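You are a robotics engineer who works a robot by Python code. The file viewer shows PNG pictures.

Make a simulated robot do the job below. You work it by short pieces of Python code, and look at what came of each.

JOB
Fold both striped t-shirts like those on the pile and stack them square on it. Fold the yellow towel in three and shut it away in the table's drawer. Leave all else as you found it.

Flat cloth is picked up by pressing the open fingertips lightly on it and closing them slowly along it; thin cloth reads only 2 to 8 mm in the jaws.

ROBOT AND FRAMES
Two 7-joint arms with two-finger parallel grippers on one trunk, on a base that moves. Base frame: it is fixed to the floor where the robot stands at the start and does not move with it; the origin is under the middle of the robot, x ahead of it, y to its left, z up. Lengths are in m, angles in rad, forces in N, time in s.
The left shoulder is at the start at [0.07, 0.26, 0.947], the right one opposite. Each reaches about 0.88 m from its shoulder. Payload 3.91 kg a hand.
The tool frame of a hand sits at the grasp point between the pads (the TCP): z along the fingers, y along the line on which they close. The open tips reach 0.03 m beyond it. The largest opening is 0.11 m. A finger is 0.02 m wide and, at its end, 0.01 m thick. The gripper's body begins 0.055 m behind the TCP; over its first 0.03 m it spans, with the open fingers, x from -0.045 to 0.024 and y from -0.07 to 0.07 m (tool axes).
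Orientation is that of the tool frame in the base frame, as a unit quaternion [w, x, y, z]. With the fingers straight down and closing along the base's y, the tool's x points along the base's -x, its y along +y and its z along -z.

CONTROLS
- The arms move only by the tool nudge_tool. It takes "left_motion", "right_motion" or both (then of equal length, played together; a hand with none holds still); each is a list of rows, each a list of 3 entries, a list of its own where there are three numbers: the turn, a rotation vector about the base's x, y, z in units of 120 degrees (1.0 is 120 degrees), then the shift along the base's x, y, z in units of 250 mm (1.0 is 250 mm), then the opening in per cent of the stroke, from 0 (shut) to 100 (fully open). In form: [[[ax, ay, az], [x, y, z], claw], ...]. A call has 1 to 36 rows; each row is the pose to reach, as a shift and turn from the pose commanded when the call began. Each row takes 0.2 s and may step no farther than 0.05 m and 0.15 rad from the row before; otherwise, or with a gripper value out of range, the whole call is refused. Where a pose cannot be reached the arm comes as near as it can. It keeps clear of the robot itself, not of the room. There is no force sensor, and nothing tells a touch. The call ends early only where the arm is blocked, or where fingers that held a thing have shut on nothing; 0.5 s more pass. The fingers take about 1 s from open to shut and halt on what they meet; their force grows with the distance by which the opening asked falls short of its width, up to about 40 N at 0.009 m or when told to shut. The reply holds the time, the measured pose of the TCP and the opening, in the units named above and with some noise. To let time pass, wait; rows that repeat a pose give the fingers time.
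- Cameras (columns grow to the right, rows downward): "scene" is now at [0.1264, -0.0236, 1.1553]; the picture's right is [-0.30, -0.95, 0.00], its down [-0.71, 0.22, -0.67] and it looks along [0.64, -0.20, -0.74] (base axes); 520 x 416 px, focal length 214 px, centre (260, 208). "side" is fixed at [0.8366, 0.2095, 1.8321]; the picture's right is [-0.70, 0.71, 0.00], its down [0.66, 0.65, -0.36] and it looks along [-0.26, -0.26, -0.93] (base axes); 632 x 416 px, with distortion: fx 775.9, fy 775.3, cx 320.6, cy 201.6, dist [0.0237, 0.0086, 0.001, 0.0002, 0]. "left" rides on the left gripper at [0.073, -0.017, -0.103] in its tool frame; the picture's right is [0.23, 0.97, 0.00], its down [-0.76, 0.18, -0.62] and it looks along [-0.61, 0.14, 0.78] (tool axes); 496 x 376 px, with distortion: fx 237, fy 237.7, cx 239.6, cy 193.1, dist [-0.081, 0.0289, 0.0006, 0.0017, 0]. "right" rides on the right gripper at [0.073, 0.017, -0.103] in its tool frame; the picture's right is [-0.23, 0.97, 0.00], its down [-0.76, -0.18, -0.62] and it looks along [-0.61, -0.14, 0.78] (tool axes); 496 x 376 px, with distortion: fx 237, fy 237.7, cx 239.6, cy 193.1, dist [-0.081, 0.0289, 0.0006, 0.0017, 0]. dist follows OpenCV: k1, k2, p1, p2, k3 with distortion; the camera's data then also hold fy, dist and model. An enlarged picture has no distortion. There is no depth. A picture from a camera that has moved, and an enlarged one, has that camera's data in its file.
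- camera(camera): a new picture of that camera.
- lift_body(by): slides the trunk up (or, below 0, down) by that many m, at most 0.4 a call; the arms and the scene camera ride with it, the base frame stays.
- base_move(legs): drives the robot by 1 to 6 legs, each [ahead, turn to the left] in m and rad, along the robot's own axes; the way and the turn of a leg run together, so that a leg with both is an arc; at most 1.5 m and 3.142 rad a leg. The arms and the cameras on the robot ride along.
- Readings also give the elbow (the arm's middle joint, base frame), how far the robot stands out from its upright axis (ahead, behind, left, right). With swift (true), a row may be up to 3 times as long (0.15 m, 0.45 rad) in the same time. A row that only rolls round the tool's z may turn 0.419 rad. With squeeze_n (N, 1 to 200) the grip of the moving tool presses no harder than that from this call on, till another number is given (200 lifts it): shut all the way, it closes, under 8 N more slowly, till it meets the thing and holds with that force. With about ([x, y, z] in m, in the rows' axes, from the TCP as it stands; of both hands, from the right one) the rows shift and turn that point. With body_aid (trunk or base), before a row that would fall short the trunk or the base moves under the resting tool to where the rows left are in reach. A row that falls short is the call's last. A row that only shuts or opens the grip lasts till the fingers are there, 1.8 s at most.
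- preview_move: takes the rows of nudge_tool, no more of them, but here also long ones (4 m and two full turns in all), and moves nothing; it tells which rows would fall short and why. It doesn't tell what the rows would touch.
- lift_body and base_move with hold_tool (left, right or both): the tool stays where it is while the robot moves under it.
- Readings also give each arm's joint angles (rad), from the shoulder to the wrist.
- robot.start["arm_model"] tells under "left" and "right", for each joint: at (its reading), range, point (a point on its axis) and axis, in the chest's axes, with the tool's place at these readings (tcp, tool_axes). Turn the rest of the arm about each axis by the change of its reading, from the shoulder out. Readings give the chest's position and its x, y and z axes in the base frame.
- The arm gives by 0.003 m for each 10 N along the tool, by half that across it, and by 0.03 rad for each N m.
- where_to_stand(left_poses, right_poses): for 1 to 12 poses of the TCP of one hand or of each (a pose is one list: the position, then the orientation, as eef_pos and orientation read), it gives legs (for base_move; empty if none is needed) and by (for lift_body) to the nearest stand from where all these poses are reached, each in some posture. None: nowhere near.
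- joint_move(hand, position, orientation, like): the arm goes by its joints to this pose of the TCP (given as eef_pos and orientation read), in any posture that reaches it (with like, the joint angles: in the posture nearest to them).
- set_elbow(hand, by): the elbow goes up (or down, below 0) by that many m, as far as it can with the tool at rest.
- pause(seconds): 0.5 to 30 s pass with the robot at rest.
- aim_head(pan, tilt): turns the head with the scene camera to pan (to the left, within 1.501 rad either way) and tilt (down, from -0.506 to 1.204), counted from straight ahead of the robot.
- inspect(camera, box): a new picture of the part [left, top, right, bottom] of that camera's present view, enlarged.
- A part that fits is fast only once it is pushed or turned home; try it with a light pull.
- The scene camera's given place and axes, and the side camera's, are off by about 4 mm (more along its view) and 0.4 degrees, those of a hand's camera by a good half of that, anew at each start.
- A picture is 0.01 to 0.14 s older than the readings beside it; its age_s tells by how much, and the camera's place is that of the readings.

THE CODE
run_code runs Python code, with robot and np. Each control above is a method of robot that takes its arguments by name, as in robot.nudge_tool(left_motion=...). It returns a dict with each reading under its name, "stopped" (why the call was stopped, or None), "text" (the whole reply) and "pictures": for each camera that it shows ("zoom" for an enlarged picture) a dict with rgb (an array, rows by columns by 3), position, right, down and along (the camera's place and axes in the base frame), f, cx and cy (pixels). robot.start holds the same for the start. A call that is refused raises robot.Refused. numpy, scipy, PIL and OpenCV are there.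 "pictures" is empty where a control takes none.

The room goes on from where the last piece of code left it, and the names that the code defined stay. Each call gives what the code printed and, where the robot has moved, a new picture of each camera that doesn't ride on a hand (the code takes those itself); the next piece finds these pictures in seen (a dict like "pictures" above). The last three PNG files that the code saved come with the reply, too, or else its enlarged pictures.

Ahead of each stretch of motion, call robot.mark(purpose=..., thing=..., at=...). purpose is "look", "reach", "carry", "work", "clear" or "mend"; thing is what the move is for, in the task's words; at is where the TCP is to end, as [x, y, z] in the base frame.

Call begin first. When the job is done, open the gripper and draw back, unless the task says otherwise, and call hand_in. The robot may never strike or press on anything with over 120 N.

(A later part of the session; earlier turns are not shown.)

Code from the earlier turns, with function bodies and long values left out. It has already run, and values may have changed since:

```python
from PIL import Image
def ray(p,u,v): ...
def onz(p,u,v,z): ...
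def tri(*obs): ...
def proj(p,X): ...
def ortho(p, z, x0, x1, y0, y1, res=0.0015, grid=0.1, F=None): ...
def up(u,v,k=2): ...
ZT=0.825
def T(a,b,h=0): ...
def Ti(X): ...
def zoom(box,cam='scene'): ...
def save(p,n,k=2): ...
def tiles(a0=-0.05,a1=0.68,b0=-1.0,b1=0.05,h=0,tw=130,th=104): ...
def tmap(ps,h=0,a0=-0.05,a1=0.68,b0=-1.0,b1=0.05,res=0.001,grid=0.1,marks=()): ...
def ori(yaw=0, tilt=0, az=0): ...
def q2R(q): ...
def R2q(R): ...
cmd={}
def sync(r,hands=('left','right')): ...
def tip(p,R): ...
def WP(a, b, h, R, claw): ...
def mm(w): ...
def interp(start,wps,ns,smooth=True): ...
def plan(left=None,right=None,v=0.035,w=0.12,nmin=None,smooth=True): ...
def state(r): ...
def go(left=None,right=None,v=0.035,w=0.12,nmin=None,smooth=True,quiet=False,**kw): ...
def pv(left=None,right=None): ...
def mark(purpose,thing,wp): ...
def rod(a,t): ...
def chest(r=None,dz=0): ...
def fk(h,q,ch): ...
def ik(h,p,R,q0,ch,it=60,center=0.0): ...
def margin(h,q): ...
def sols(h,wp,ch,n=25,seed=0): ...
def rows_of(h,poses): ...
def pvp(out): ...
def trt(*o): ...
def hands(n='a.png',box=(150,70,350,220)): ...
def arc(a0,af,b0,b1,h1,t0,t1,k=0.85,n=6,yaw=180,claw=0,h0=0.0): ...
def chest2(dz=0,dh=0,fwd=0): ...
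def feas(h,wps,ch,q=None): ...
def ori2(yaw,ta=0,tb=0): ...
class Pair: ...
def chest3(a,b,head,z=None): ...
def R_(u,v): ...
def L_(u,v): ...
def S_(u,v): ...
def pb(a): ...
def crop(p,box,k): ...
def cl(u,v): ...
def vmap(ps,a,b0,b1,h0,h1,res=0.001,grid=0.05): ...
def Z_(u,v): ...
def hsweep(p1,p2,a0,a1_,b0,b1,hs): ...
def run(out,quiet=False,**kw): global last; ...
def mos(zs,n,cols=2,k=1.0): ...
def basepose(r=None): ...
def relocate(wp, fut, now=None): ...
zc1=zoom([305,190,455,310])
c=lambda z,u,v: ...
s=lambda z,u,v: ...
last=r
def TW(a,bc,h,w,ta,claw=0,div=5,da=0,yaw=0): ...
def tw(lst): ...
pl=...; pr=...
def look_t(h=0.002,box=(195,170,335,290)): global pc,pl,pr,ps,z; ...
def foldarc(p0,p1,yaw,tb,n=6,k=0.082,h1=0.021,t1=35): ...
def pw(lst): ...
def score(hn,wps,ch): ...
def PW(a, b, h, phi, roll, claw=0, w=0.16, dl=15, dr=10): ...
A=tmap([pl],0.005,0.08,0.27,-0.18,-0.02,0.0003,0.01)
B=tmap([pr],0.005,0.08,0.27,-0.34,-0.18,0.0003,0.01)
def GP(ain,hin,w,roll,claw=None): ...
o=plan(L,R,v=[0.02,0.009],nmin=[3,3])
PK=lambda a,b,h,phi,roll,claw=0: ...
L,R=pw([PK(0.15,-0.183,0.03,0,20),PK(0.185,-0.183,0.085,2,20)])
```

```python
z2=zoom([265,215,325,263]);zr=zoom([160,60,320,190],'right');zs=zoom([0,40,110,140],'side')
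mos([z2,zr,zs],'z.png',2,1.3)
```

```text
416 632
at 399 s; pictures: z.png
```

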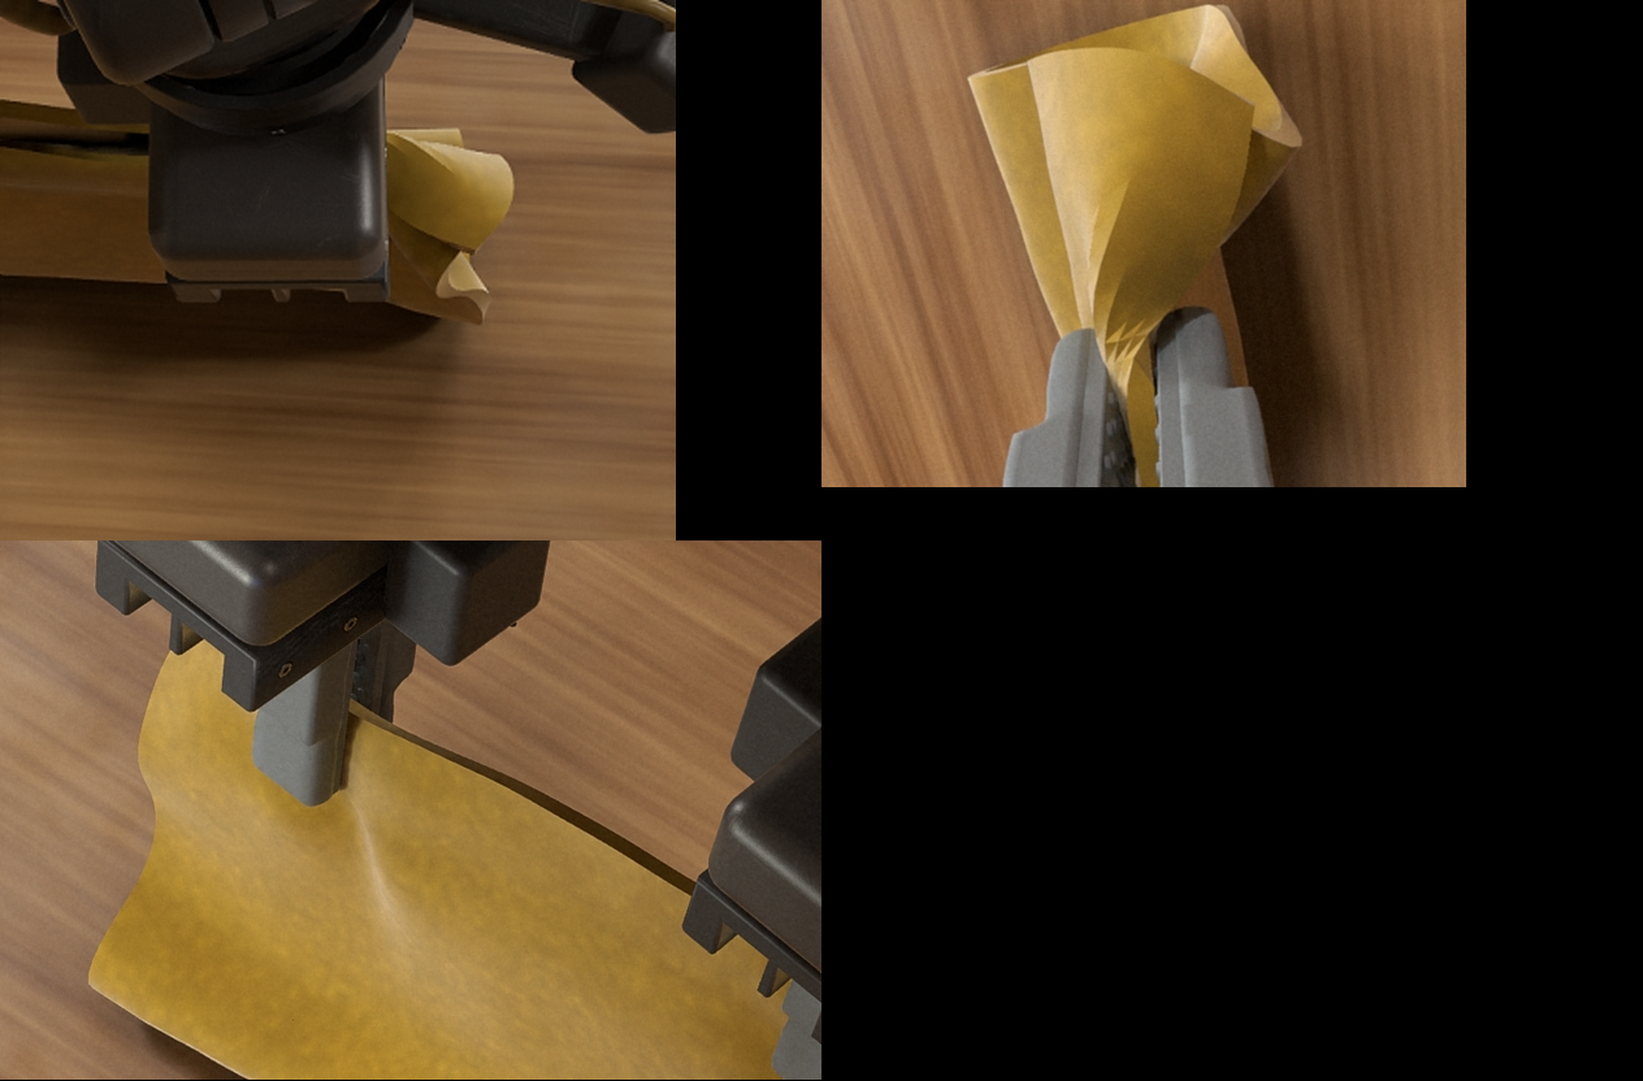

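```python
a,b,hd=basepose();HD=44.
FUT=(a,b,HD)
Lf,Rf=pw([PK(0.222,0.228,0.155,90,10)])
Lc,Rc=relocate(Lf[0],FUT),relocate(Rf[0],FUT)
cc=Ti((tip(*Lc[:2])+tip(*Rc[:2]))/2);ph=90-(HD-hd);print(cc,ph)
L,R=pw([PK(0.225,-0.185,0.135,6,16),PK(0.29,-0.195,0.158,ph*0.5,12),PK(cc[0],cc[1],cc[2],ph,10)])
o=plan(L,R,v=[0.02,0.025,0.025],w=0.08);print(len(o['left']))
if pvp(o):
    mark('carry','yellow towel',Lf[-1]);run(o);zz=hands('h.png',(90,0,400,235));save(zoom([190,130,350,258]),'z2.png',1.6);print(last['stands out'])
```

```text
[ 0.3738 -0.2178  0.155 ] 50.01070456591576
15
l tip [ 0.3126 -0.1664  0.155 ] err [ 0.2 -0.  -0. ] ang 0.003 grip 0.0078 q [ 1.81 -0.03 -1.86  1.3  -1.22  0.02  2.13]
r tip [ 0.4353 -0.2701  0.1542] err [ 0.3 -0.9 -0.8] ang 0.005 grip 0.0065 q [ 1.81 -0.08 -2.28  0.74 -1.04  0.47  0.17]
t 402.8 chest z 1.222 stopped None
[0.78, 0.28, 0.32, 0.32]
at 404 s; pictures: scene, side, h.png, z2.png
```

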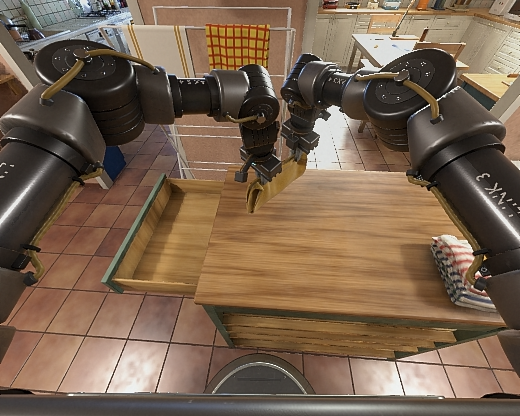

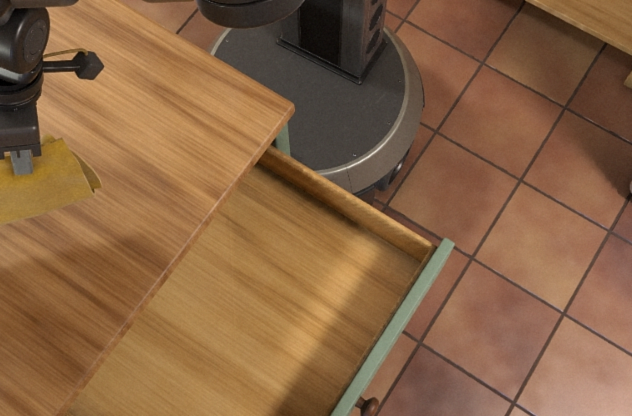

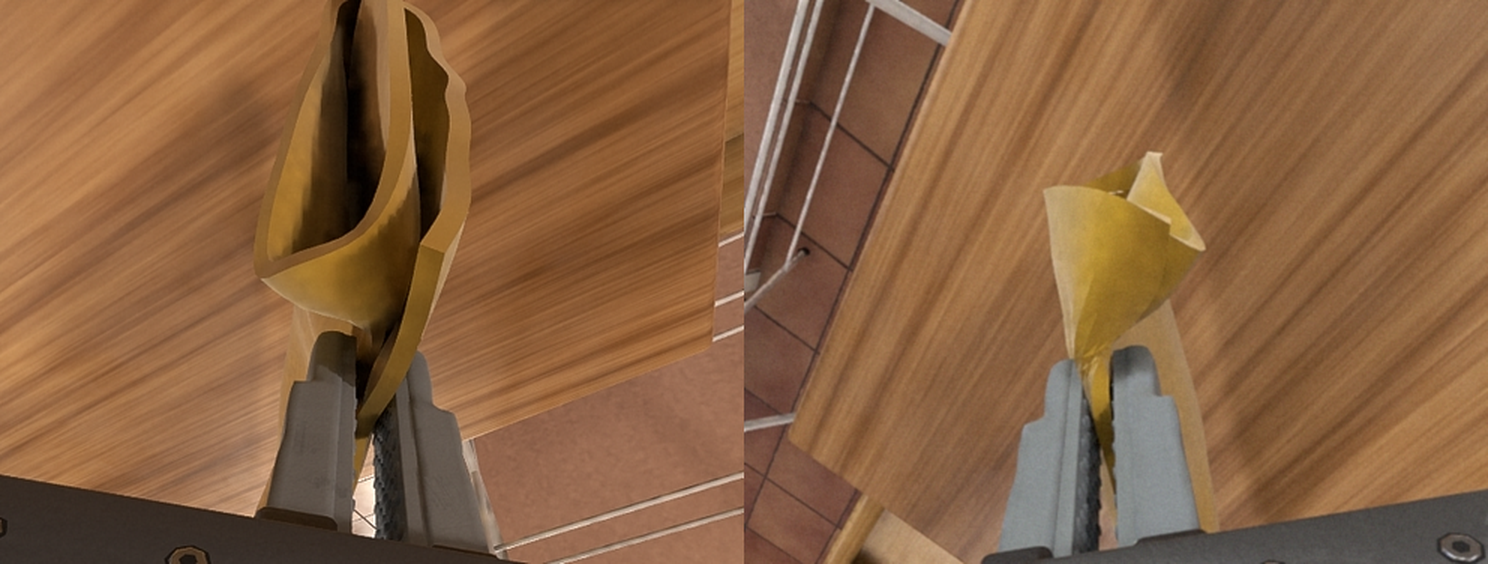

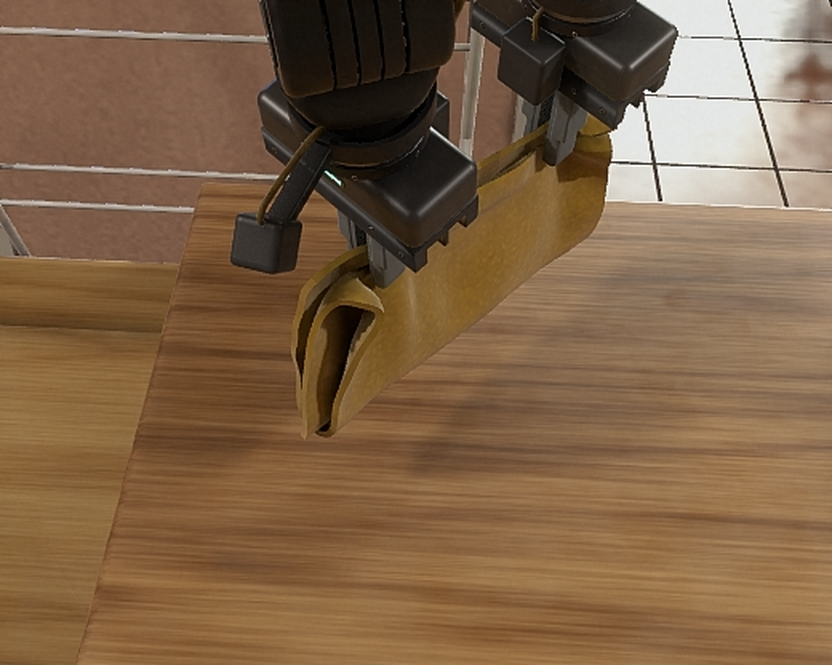

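```python
mark('carry','yellow towel',Lf[-1])
r=robot.base_move(legs=[[0,float(np.radians(HD-hd))]]);last=r;sync(r);print(r['stopped'],basepose());print(state(r))
pc=robot.camera(camera='scene')['pictures']['scene'];ps=robot.camera(camera='side')['pictures']['side']
z=zoom([190,130,370,274]);save(z,'z.png',1.8)
pl=robot.camera(camera='left')['pictures']['left'];pr=robot.camera(camera='right')['pictures']['right']
Image.fromarray(np.hstack([pl['rgb'],pr['rgb']])).resize((1488,564),Image.LANCZOS).save('h.png')
```

```text
None (np.float64(-0.3141008465363119), np.float64(-0.20112607539842334), np.float64(43.716679768481804))
l tip [0.1436 0.2285 0.1552] err [0. 0. 0.] ang 0.000 grip 0.0078 q [ 1.81 -0.03 -1.86  1.3  -1.22  0.02  2.13]
r tip [0.3042 0.2272 0.1548] err [0. 0. 0.] ang 0.000 grip 0.0065 q [ 1.81 -0.08 -2.29  0.74 -1.04  0.47  0.16]
t 406.5 chest z 1.222 stopped None
at 407 s; pictures: scene, side, z.png, h.png
```

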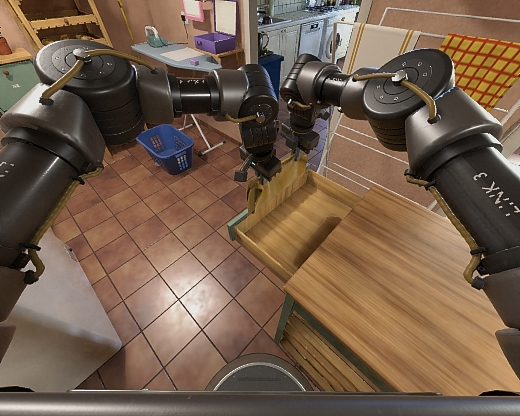

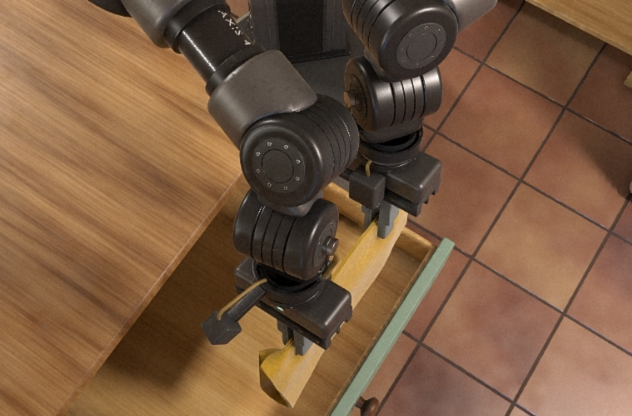

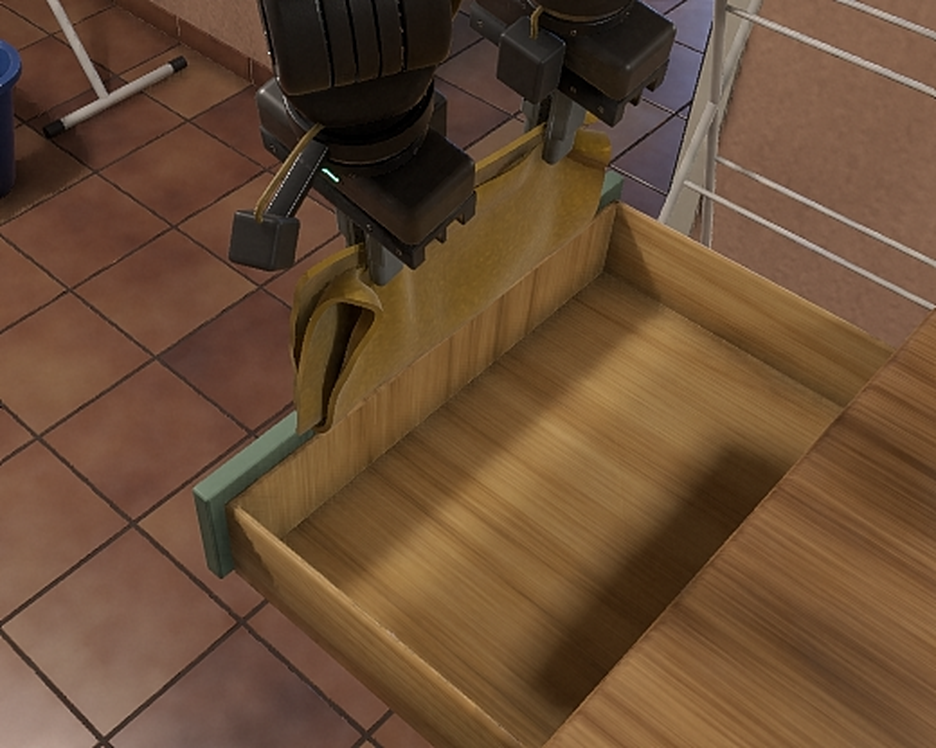

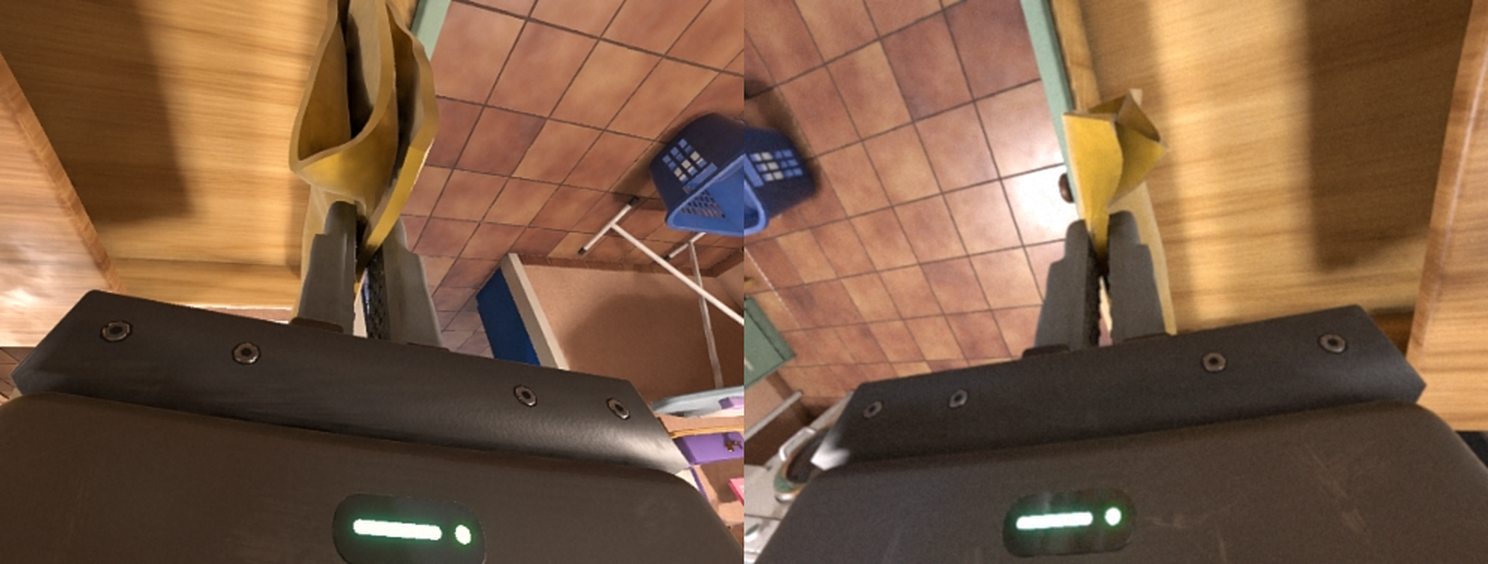

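```python
print('floor corner',trt((z,604/1.8,272/1.8),c(zc1,603,183)))
for h in (-0.12,-0.13,-0.14): print(h,np.round(Ti(onz(z,604/1.8,272/1.8,ZT+h)),3),np.round(Ti(onz(pl,200/1.5,262/1.5,ZT+h)),3),np.round(Ti(onz(z,400/1.8,440/1.8,ZT+h)),3))
print('rim far',np.round(Ti(onz(pl,200/1.5,310/1.5,ZT-0.052)),3),np.round(Ti(onz(z,618/1.8,207/1.8,ZT-0.052)),3))
print('packet near bottom',trt((z,303/1.8,433/1.8),(ps,407,213)),'far bottom',trt((z,597/1.8,215/1.8),(pr,(1064-744)/1.5,114/1.5)))
print('knob',trt((pr,(1066-744)/1.5,186/1.5),(ps,372,407)))
L,R=pw([PK(0.232,0.228,0.06,90,11),PK(0.235,0.224,-0.005,90,14),PK(0.235,0.195,-0.045,90,17),PK(0.235,0.16,-0.085,90,17),PK(0.235,0.136,-0.11,90,16)])
o=plan(L,R,v=[0.03,0.025,0.017,0.017,0.012]);print(len(o['left']),pvp(o))
ch=chest3(*basepose());print(feas('left',L,ch,last['left_joint angles']));print(feas('right',R,ch,last['right_joint angles']))
```

```text
floor corner (array([ 0.5103,  0.2734, -0.1117]), array([0.7, 0.7]))
-0.12 [ 0.52   0.279 -0.12 ] [ 0.513  0.079 -0.12 ] [ 0.229  0.279 -0.12 ]
-0.13 [ 0.53   0.284 -0.13 ] [ 0.525  0.076 -0.13 ] [ 0.235  0.284 -0.13 ]
-0.14 [ 0.54   0.289 -0.14 ] [ 0.537  0.073 -0.14 ] [ 0.241  0.289 -0.14 ]
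rim far [ 0.548  0.084 -0.052] [ 0.532  0.285 -0.052]
packet near bottom (array([0.0766, 0.2349, 0.0586]), array([4.8, 4.8])) far bottom (array([0.3607, 0.232 , 0.083 ]), array([20.6, 20.6]))
knob (array([ 0.2866,  0.3315, -0.0989]), array([1.1, 1.1]))
17 True
j5:0.32(q7 2.1) j2:0.30(q7 1.9) j2:0.24(q7 1.9) j2:0.20(q7 1.7) j2:0.19(q7 1.5)
j2:0.32(q7 -0.0) j2:0.36(q7 -0.1) j5:0.52(q7 -0.2) j5:0.56(q7 -0.3) j5:0.57(q7 -0.3)
at 407 s; pictures: scene, side
```

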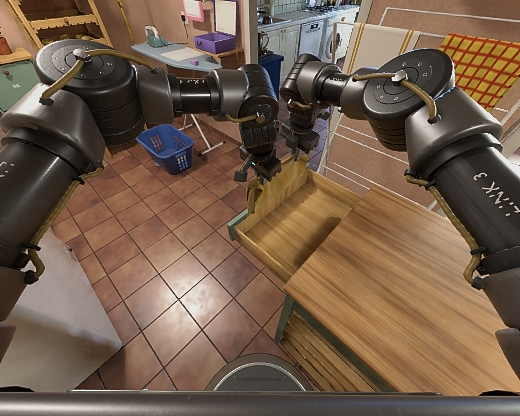

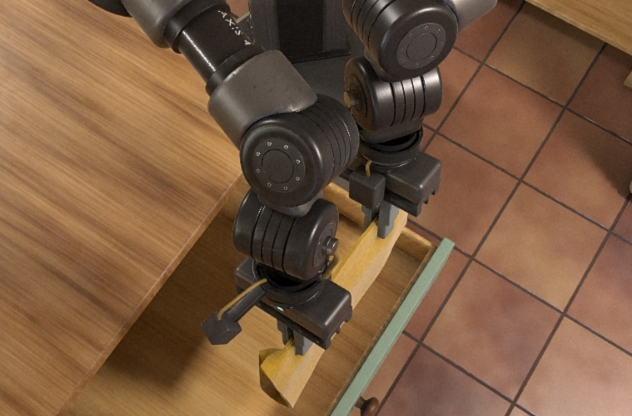

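```python
L,R=pw([PK(0.233,0.229,0.06,90,11),PK(0.236,0.227,-0.013,90,14),PK(0.236,0.198,-0.05,90,17),PK(0.236,0.163,-0.088,90,17),PK(0.236,0.138,-0.111,90,16)])
o=plan(L,R,v=[0.03,0.025,0.016,0.016,0.012])
if pvp(o):
    mark('carry','yellow towel',L[-1]);run(o)
    def look_d():
        global pc,ps,pl,pr,z
        pc=robot.camera(camera='scene')['pictures']['scene'];ps=robot.camera(camera='side')['pictures']['side']
        z=zoom([215,160,365,280]);save(z,'z.png',1.6);save(zoom([200,150,450,416],'side'),'zs.png',1.7)
        pl=robot.camera(camera='left')['pictures']['left'];pr=robot.camera(camera='right')['pictures']['right']
        Image.fromarray(np.hstack([pl['rgb'],pr['rgb']])).resize((1488,564),Image.LANCZOS).save('h.png')
    look_d()
```

```text
l tip [ 0.157   0.1374 -0.1104] err [ 0.8 -0.8  0.5] ang 0.009 grip 0.0078 q [ 1.25 -0.33 -2.03  0.86 -1.   -0.38  2.  ]
r tip [ 0.316   0.1374 -0.111 ] err [ 0.  -0.6 -0. ] ang 0.005 grip 0.0065 q [ 1.36  0.22 -2.15  0.96 -0.67 -0.07  0.1 ]
t 411.9 chest z 1.222 stopped None
at 412 s; pictures: scene, side, z.png, zs.png, h.png
```

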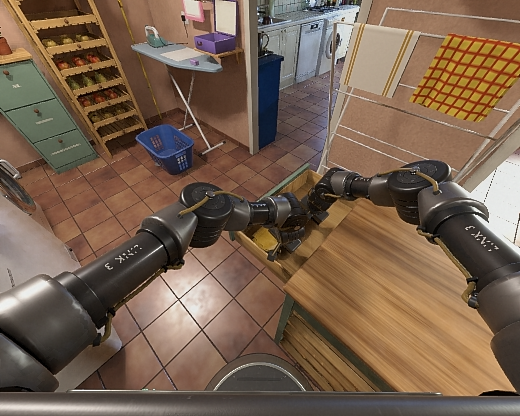

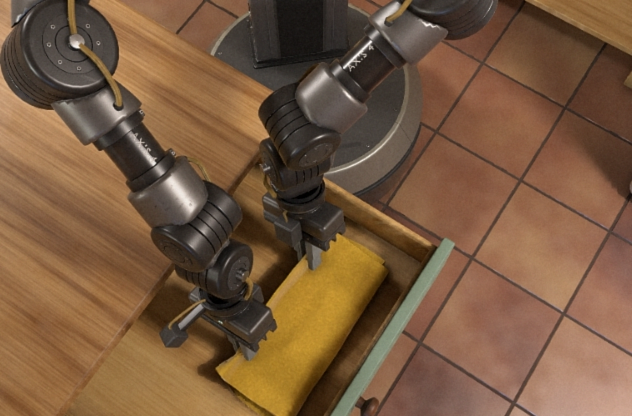

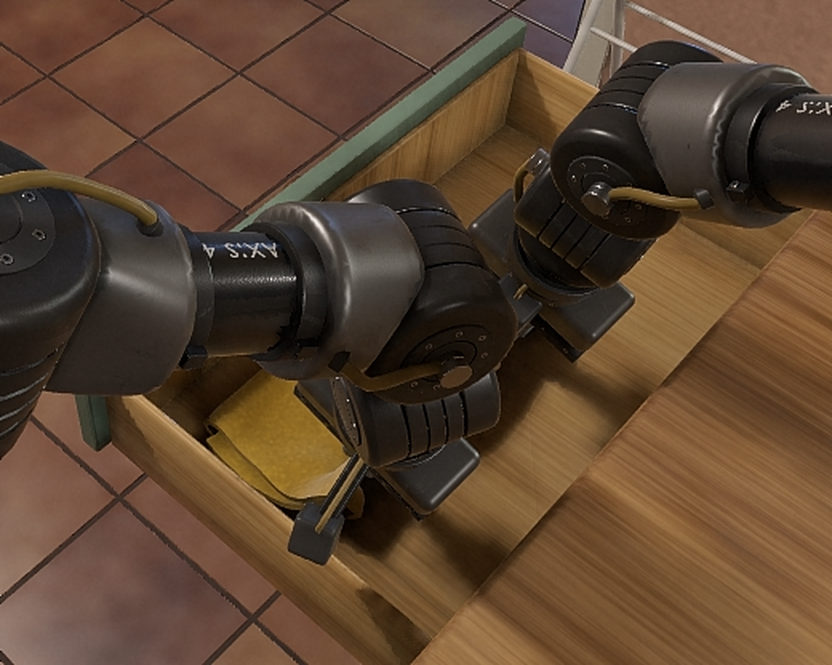

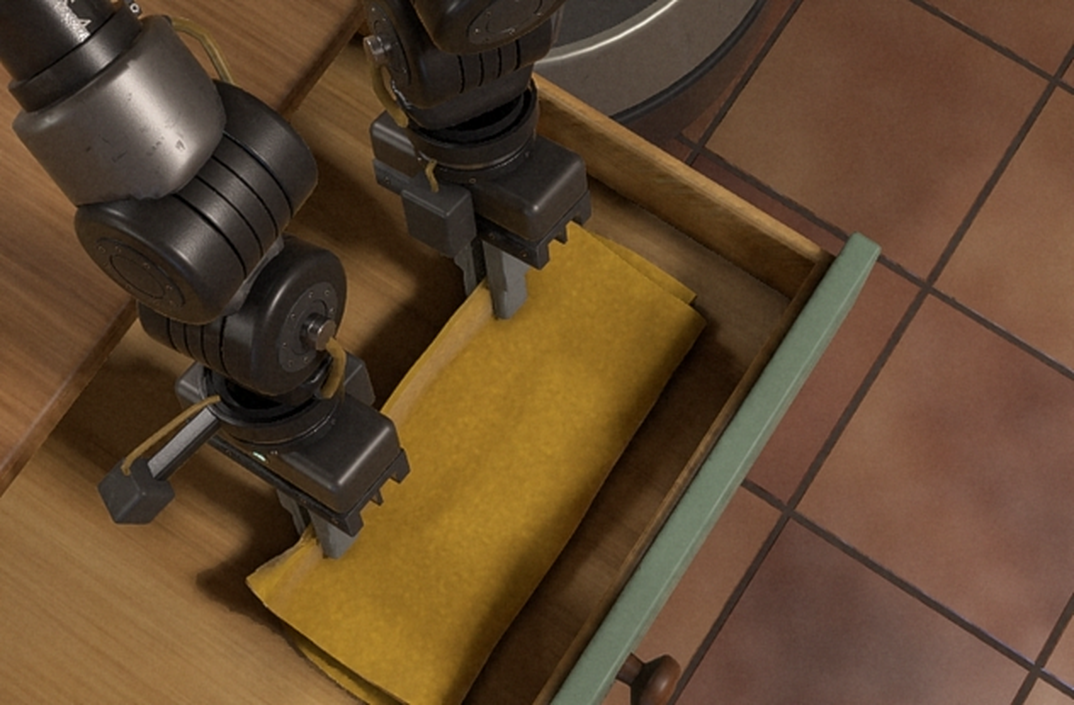

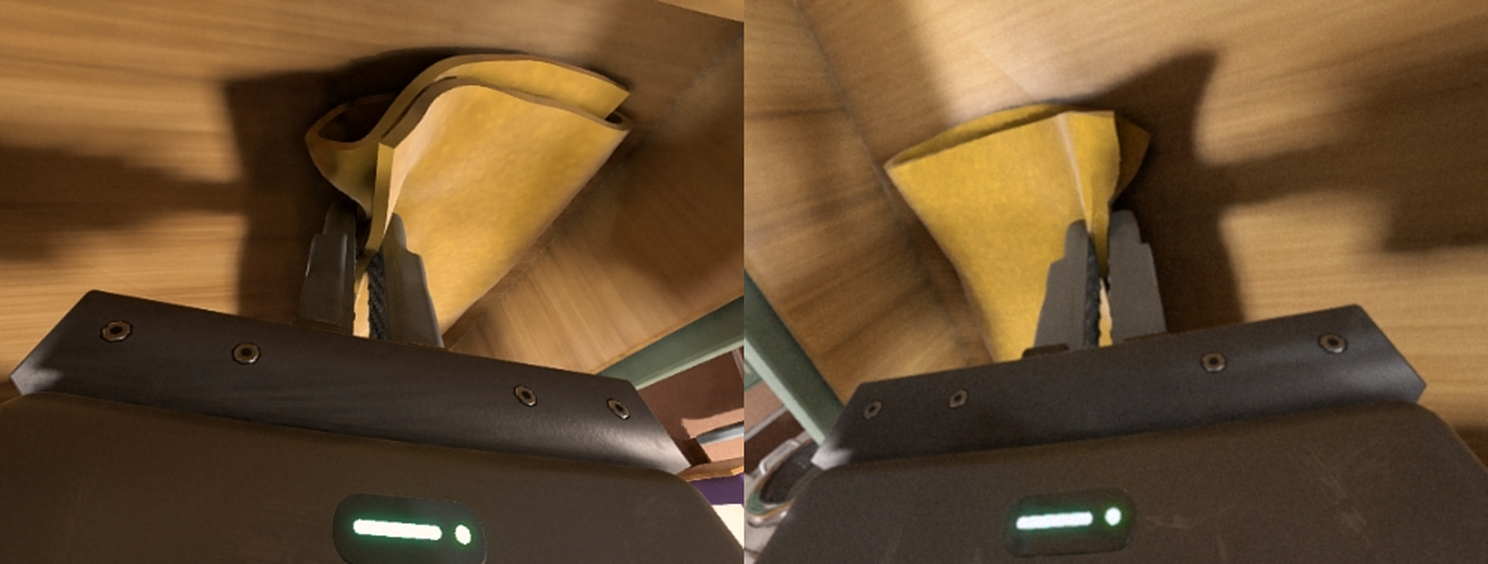

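```python
print([np.round(Ti(onz(pc,*proj(pc,np.array([T(0.04,0.3,h)]))[0:2],ZT+h)),3) for h in ()])
L,R=pw([PK(0.236,0.137,-0.116,90,14),PK(0.236,0.131,-0.115,90,12,mm(32)),PK(0.236,0.122,-0.085,90,9,mm(36)),PK(0.236,0.125,-0.02,90,6,mm(36))])
L+=[WP(0.175,0.19,0.075,ori2(335,20,0),mm(25))];R+=[WP(0.29,0.06,0.10,ori2(172,16,5),mm(50))]
o=plan(L,R,v=[0.01,0.01,0.012,0.03,0.035],nmin=[1,4,3,2,3])
if pvp(o):
    mark('clear','yellow towel',L[-1]);run(o);look_d()
```

```text
[]
l tip [0.1757 0.1895 0.0754] err [ 0.7 -0.6  0.4] ang 0.002 grip 0.0241 q [ 1.6  -0.03 -1.8   1.2  -1.06 -0.06  1.62]
r tip [0.2896 0.0594 0.1004] err [-0.3 -0.7  0.4] ang 0.003 grip 0.0496 q [ 1.78  0.4  -1.98  1.59 -1.25 -0.11  0.52]
t 415.8 chest z 1.221 stopped None
at 416 s; pictures: scene, side, z.png, zs.png, h.png
```

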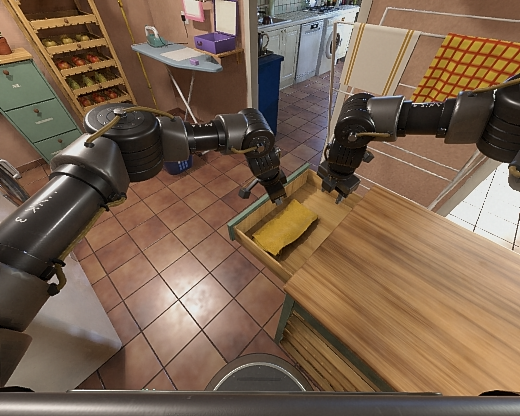

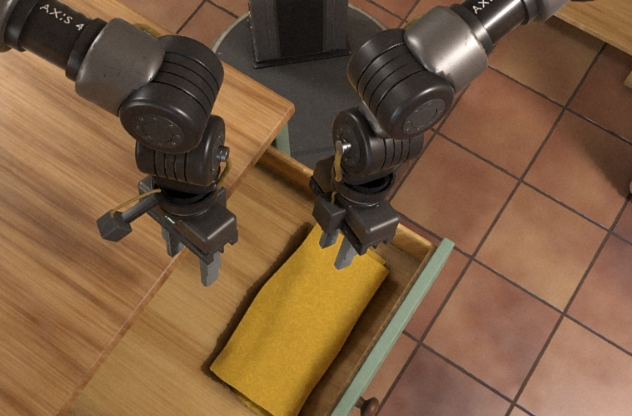

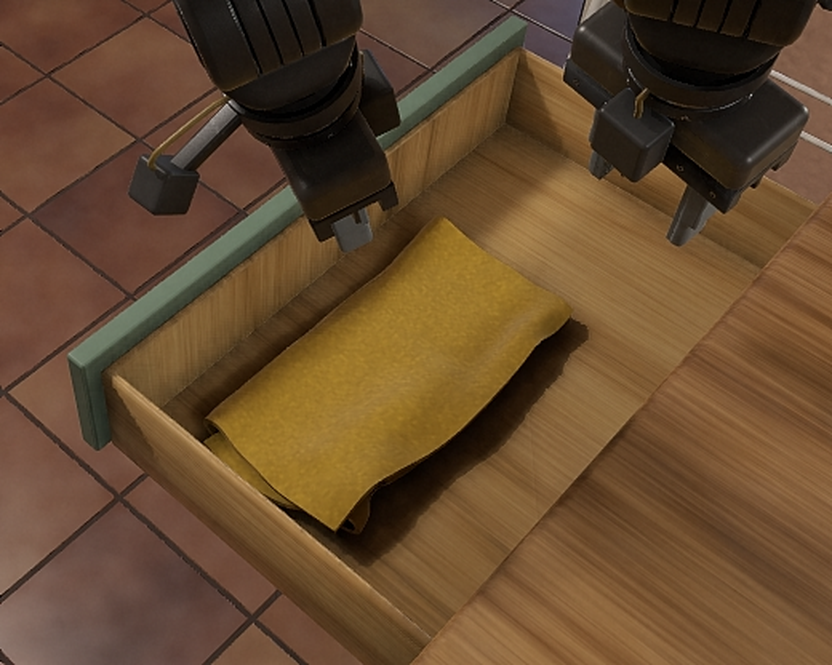

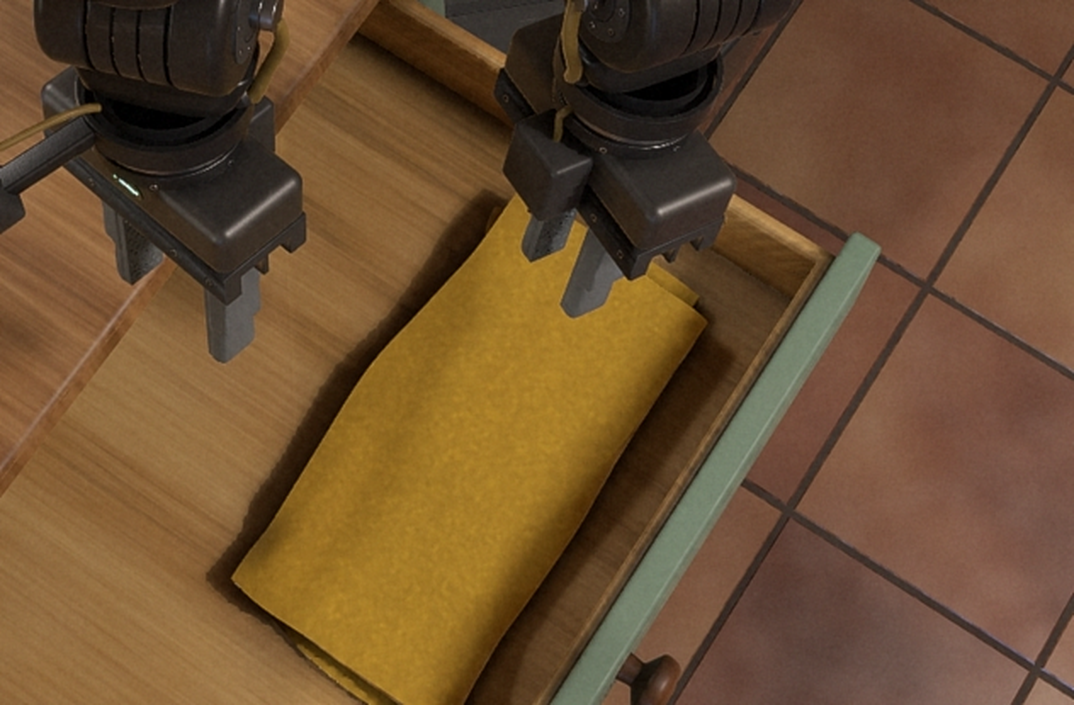

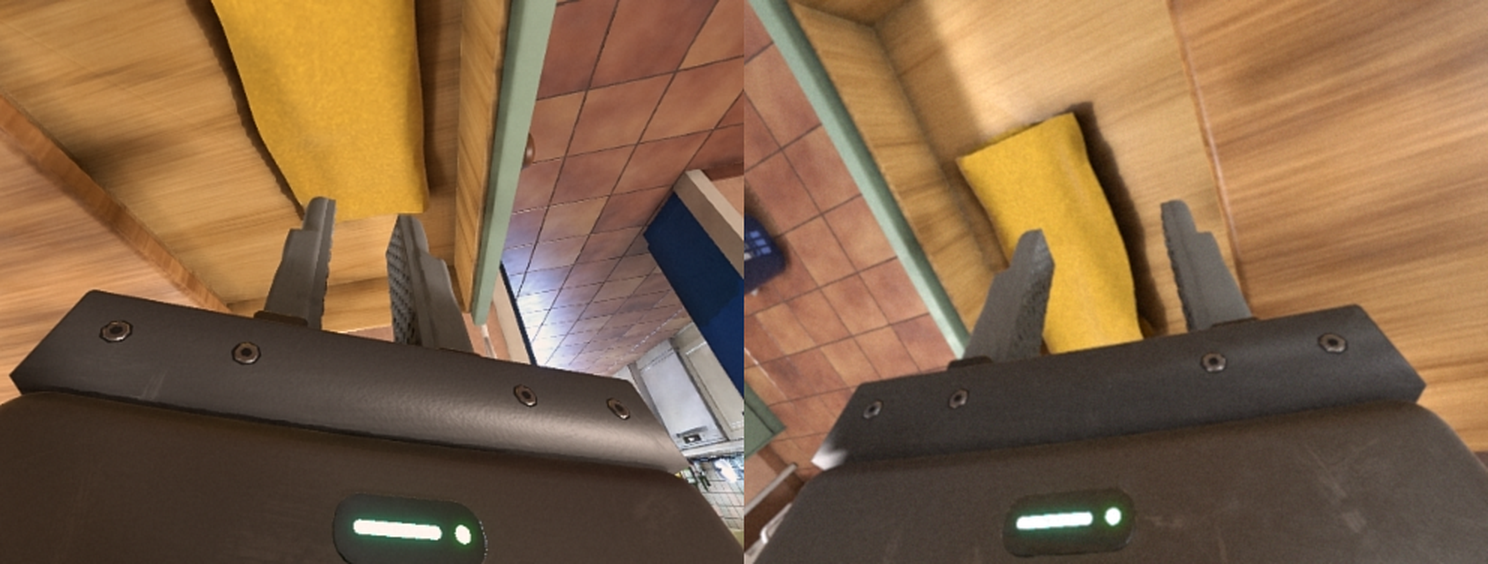

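```python
z1=zoom([240,190,330,262]);zs=zoom([200,220,400,416],'side')
A=tmap([ps,zs],-0.122,0.04,0.44,0.04,0.32,0.0006,0.05);B=tmap([pc,z1],-0.122,0.04,0.44,0.04,0.32,0.0006,0.05);C=tmap([pr],-0.122,0.04,0.44,0.04,0.32,0.0006,0.05)
Image.fromarray(np.hstack([np.array(A),np.array(B),np.array(C)])).save('m.png');save(z1,'z.png',2)
Z=z
print('flap far corner',trt((Z,571/1.6,305/1.6),(pr,(1073-744)/1.5,113/1.5),(ps,211,368)))
print('fold2 far corner',trt((Z,444/1.6,218/1.6),(pr,(957-744)/1.5,159/1.5)))
print('fold2 near corner',trt((Z,207/1.6,418/1.6),(ps,390,271)))
print('floor corner',trt((Z,506/1.6,124/1.6),(pr,(876-744)/1.5,25/1.5)))
print('knob',trt((pl,531/1.5,148/1.5),(ps,372,407)))
for h in (-0.13,-0.14,-0.15): print(h,np.round(Ti(onz(Z,98/1.6,449/1.6,ZT+h)),3))
```

```text
flap far corner (array([ 0.3654,  0.1093, -0.1064]), array([4. , 6.8, 3.8]))
fold2 far corner (array([ 0.3651,  0.232 , -0.0955]), array([2.2, 2.2]))
fold2 near corner (array([ 0.1033,  0.2457, -0.1127]), array([2., 2.]))
floor corner (array([ 0.5128,  0.2711, -0.1187]), array([5.9, 5.9]))
knob (array([ 0.2867,  0.3337, -0.0808]), array([2.4, 2.4]))
-0.13 [ 0.039  0.29  -0.13 ]
-0.14 [ 0.042  0.296 -0.14 ]
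-0.15 [ 0.046  0.301 -0.15 ]
at 416 s; pictures: m.png, z.png
```

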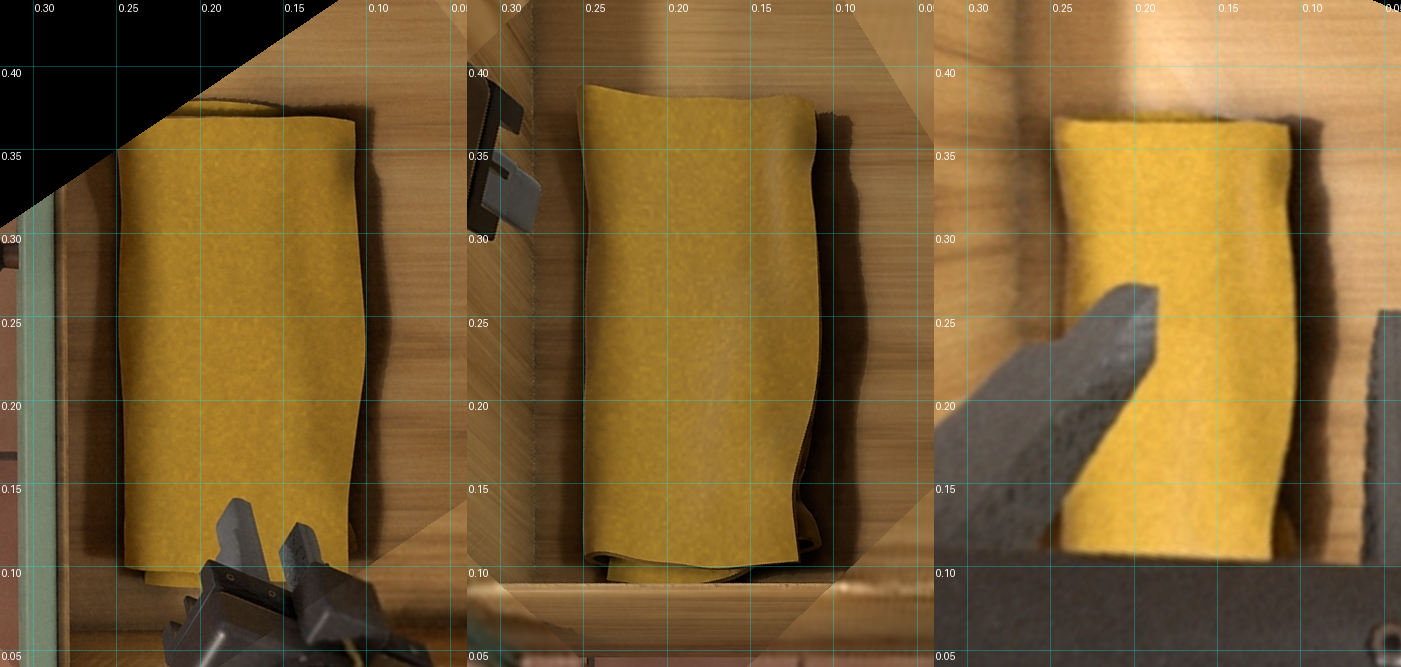

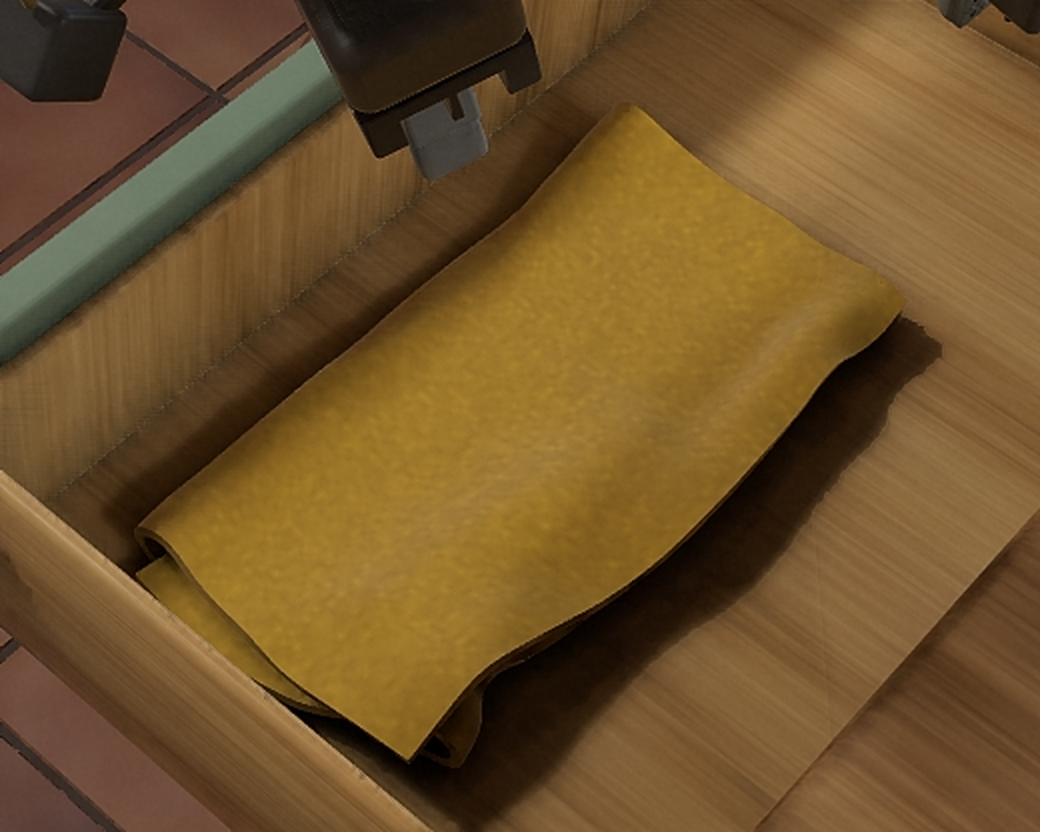

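```python
a,b,hd=basepose()
def KP(bb,h=-0.087,tb=-20,ta=28,claw=mm(6),aa=0.288): return WP(aa,bb,h,ori2(270,ta,tb),claw)
pushw=[WP(0.25,0.35,0.03,ori2(285,28,-10),mm(10)),KP(0.375,-0.087,-14,32),KP(0.35,-0.087,-14,32),KP(0.2,-0.087,-30,25),KP(0.03,-0.087,-35,20)]
for head in (10,5,0,-5):
    ch=chest3(a,b,head)
    print(head,feas('left',[cmd['left']]+pushw,ch,last['left_joint angles']),'|',score('left',pushw,ch))
```

```text
10 j5:0.36(q7 2.0) j5:0.71(q7 0.5) j4:0.66(q7 -0.0) j4:0.78(q7 -0.1) j5:0.73(q7 0.1) j5:0.70(q7 0.3) | 0.3376302640439309
5 j5:0.33(q7 2.1) j5:0.72(q7 0.5) j4:0.82(q7 -0.0) j5:0.91(q7 -0.0) j5:0.78(q7 0.1) j5:0.74(q7 0.3) | 0.5030063538607105
0 j5:0.31(q7 2.1) j5:0.74(q7 0.5) j4:0.94(q7 0.0) j5:0.98(q7 0.0) j5:0.85(q7 0.2) j5:0.79(q7 0.4) | 0.6237683533560113
-5 j5:0.27(q7 2.1) j5:0.77(q7 0.5) j3:0.96(q7 0.1) j5:1.07(q7 0.1) j5:0.94(q7 0.2) j5:0.85(q7 0.4) | 0.7147980195125615
at 416 s; pictures: none, as the robot has not moved
```

```python
mark('reach',"table's drawer",pushw[1])
r=robot.base_move(legs=[[0,float(np.radians(10-hd))]],hold_tool='left');last=r;sync(r);print(r['stopped'],basepose());print(state(r))
if not r['stopped']:
    L=[WP(0.235,0.31,0.045,ori2(300,26,-6),mm(14)),WP(0.28,0.378,-0.02,ori2(278,30,-12),mm(8)),KP(0.378,-0.087,-15,31)]
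    o=plan(L,None,v=[0.04,0.035,0.022])
    if pvp(o):
        run(o)
        ps=robot.camera(camera='side')['pictures']['side'];pl=robot.camera(camera='left')['pictures']['left'];pc=robot.camera(camera='scene')['pictures']['scene']
        save(pl,'h.png',2);save(zoom([300,280,500,416],'side'),'zs.png',1.6)
        u,v=proj(pc,np.array([T(0.288,0.34,-0.083)]));z=zoom([u[0]-45,v[0]-36,u[0]+45,v[0]+36]);save(z,'z.png',1.5)
```

```text
None (np.float64(-0.3153835380685581), np.float64(-0.20200624721864008), np.float64(10.084057194302488))
l tip [0.1763 0.1887 0.0751] err [0. 0. 0.] ang 0.000 grip 0.0241 q [ 1.64  0.83 -1.84  1.96 -1.14 -0.32  2.03]
r tip [ 0.3327 -0.3207  0.1006] err [0. 0. 0.] ang 0.000 grip 0.0496 q [ 1.78  0.39 -2.    1.59 -1.25 -0.1   0.52]
t 421.3 chest z 1.222 stopped None
l tip [ 0.2879  0.3775 -0.0871] err [-0.2 -0.4 -0.1] ang 0.005 grip 0.0065 q [ 1.21  0.7  -1.98  0.68 -0.32  0.52  0.21]
r tip [ 0.3331 -0.3205  0.1005] err [ 0.3  0.2 -0.1] ang 0.000 grip 0.0496 q [ 1.78  0.39 -2.    1.59 -1.24 -0.1   0.52]
t 424.6 chest z 1.223 stopped None
at 425 s; pictures: scene, side, h.png, zs.png, z.png
```

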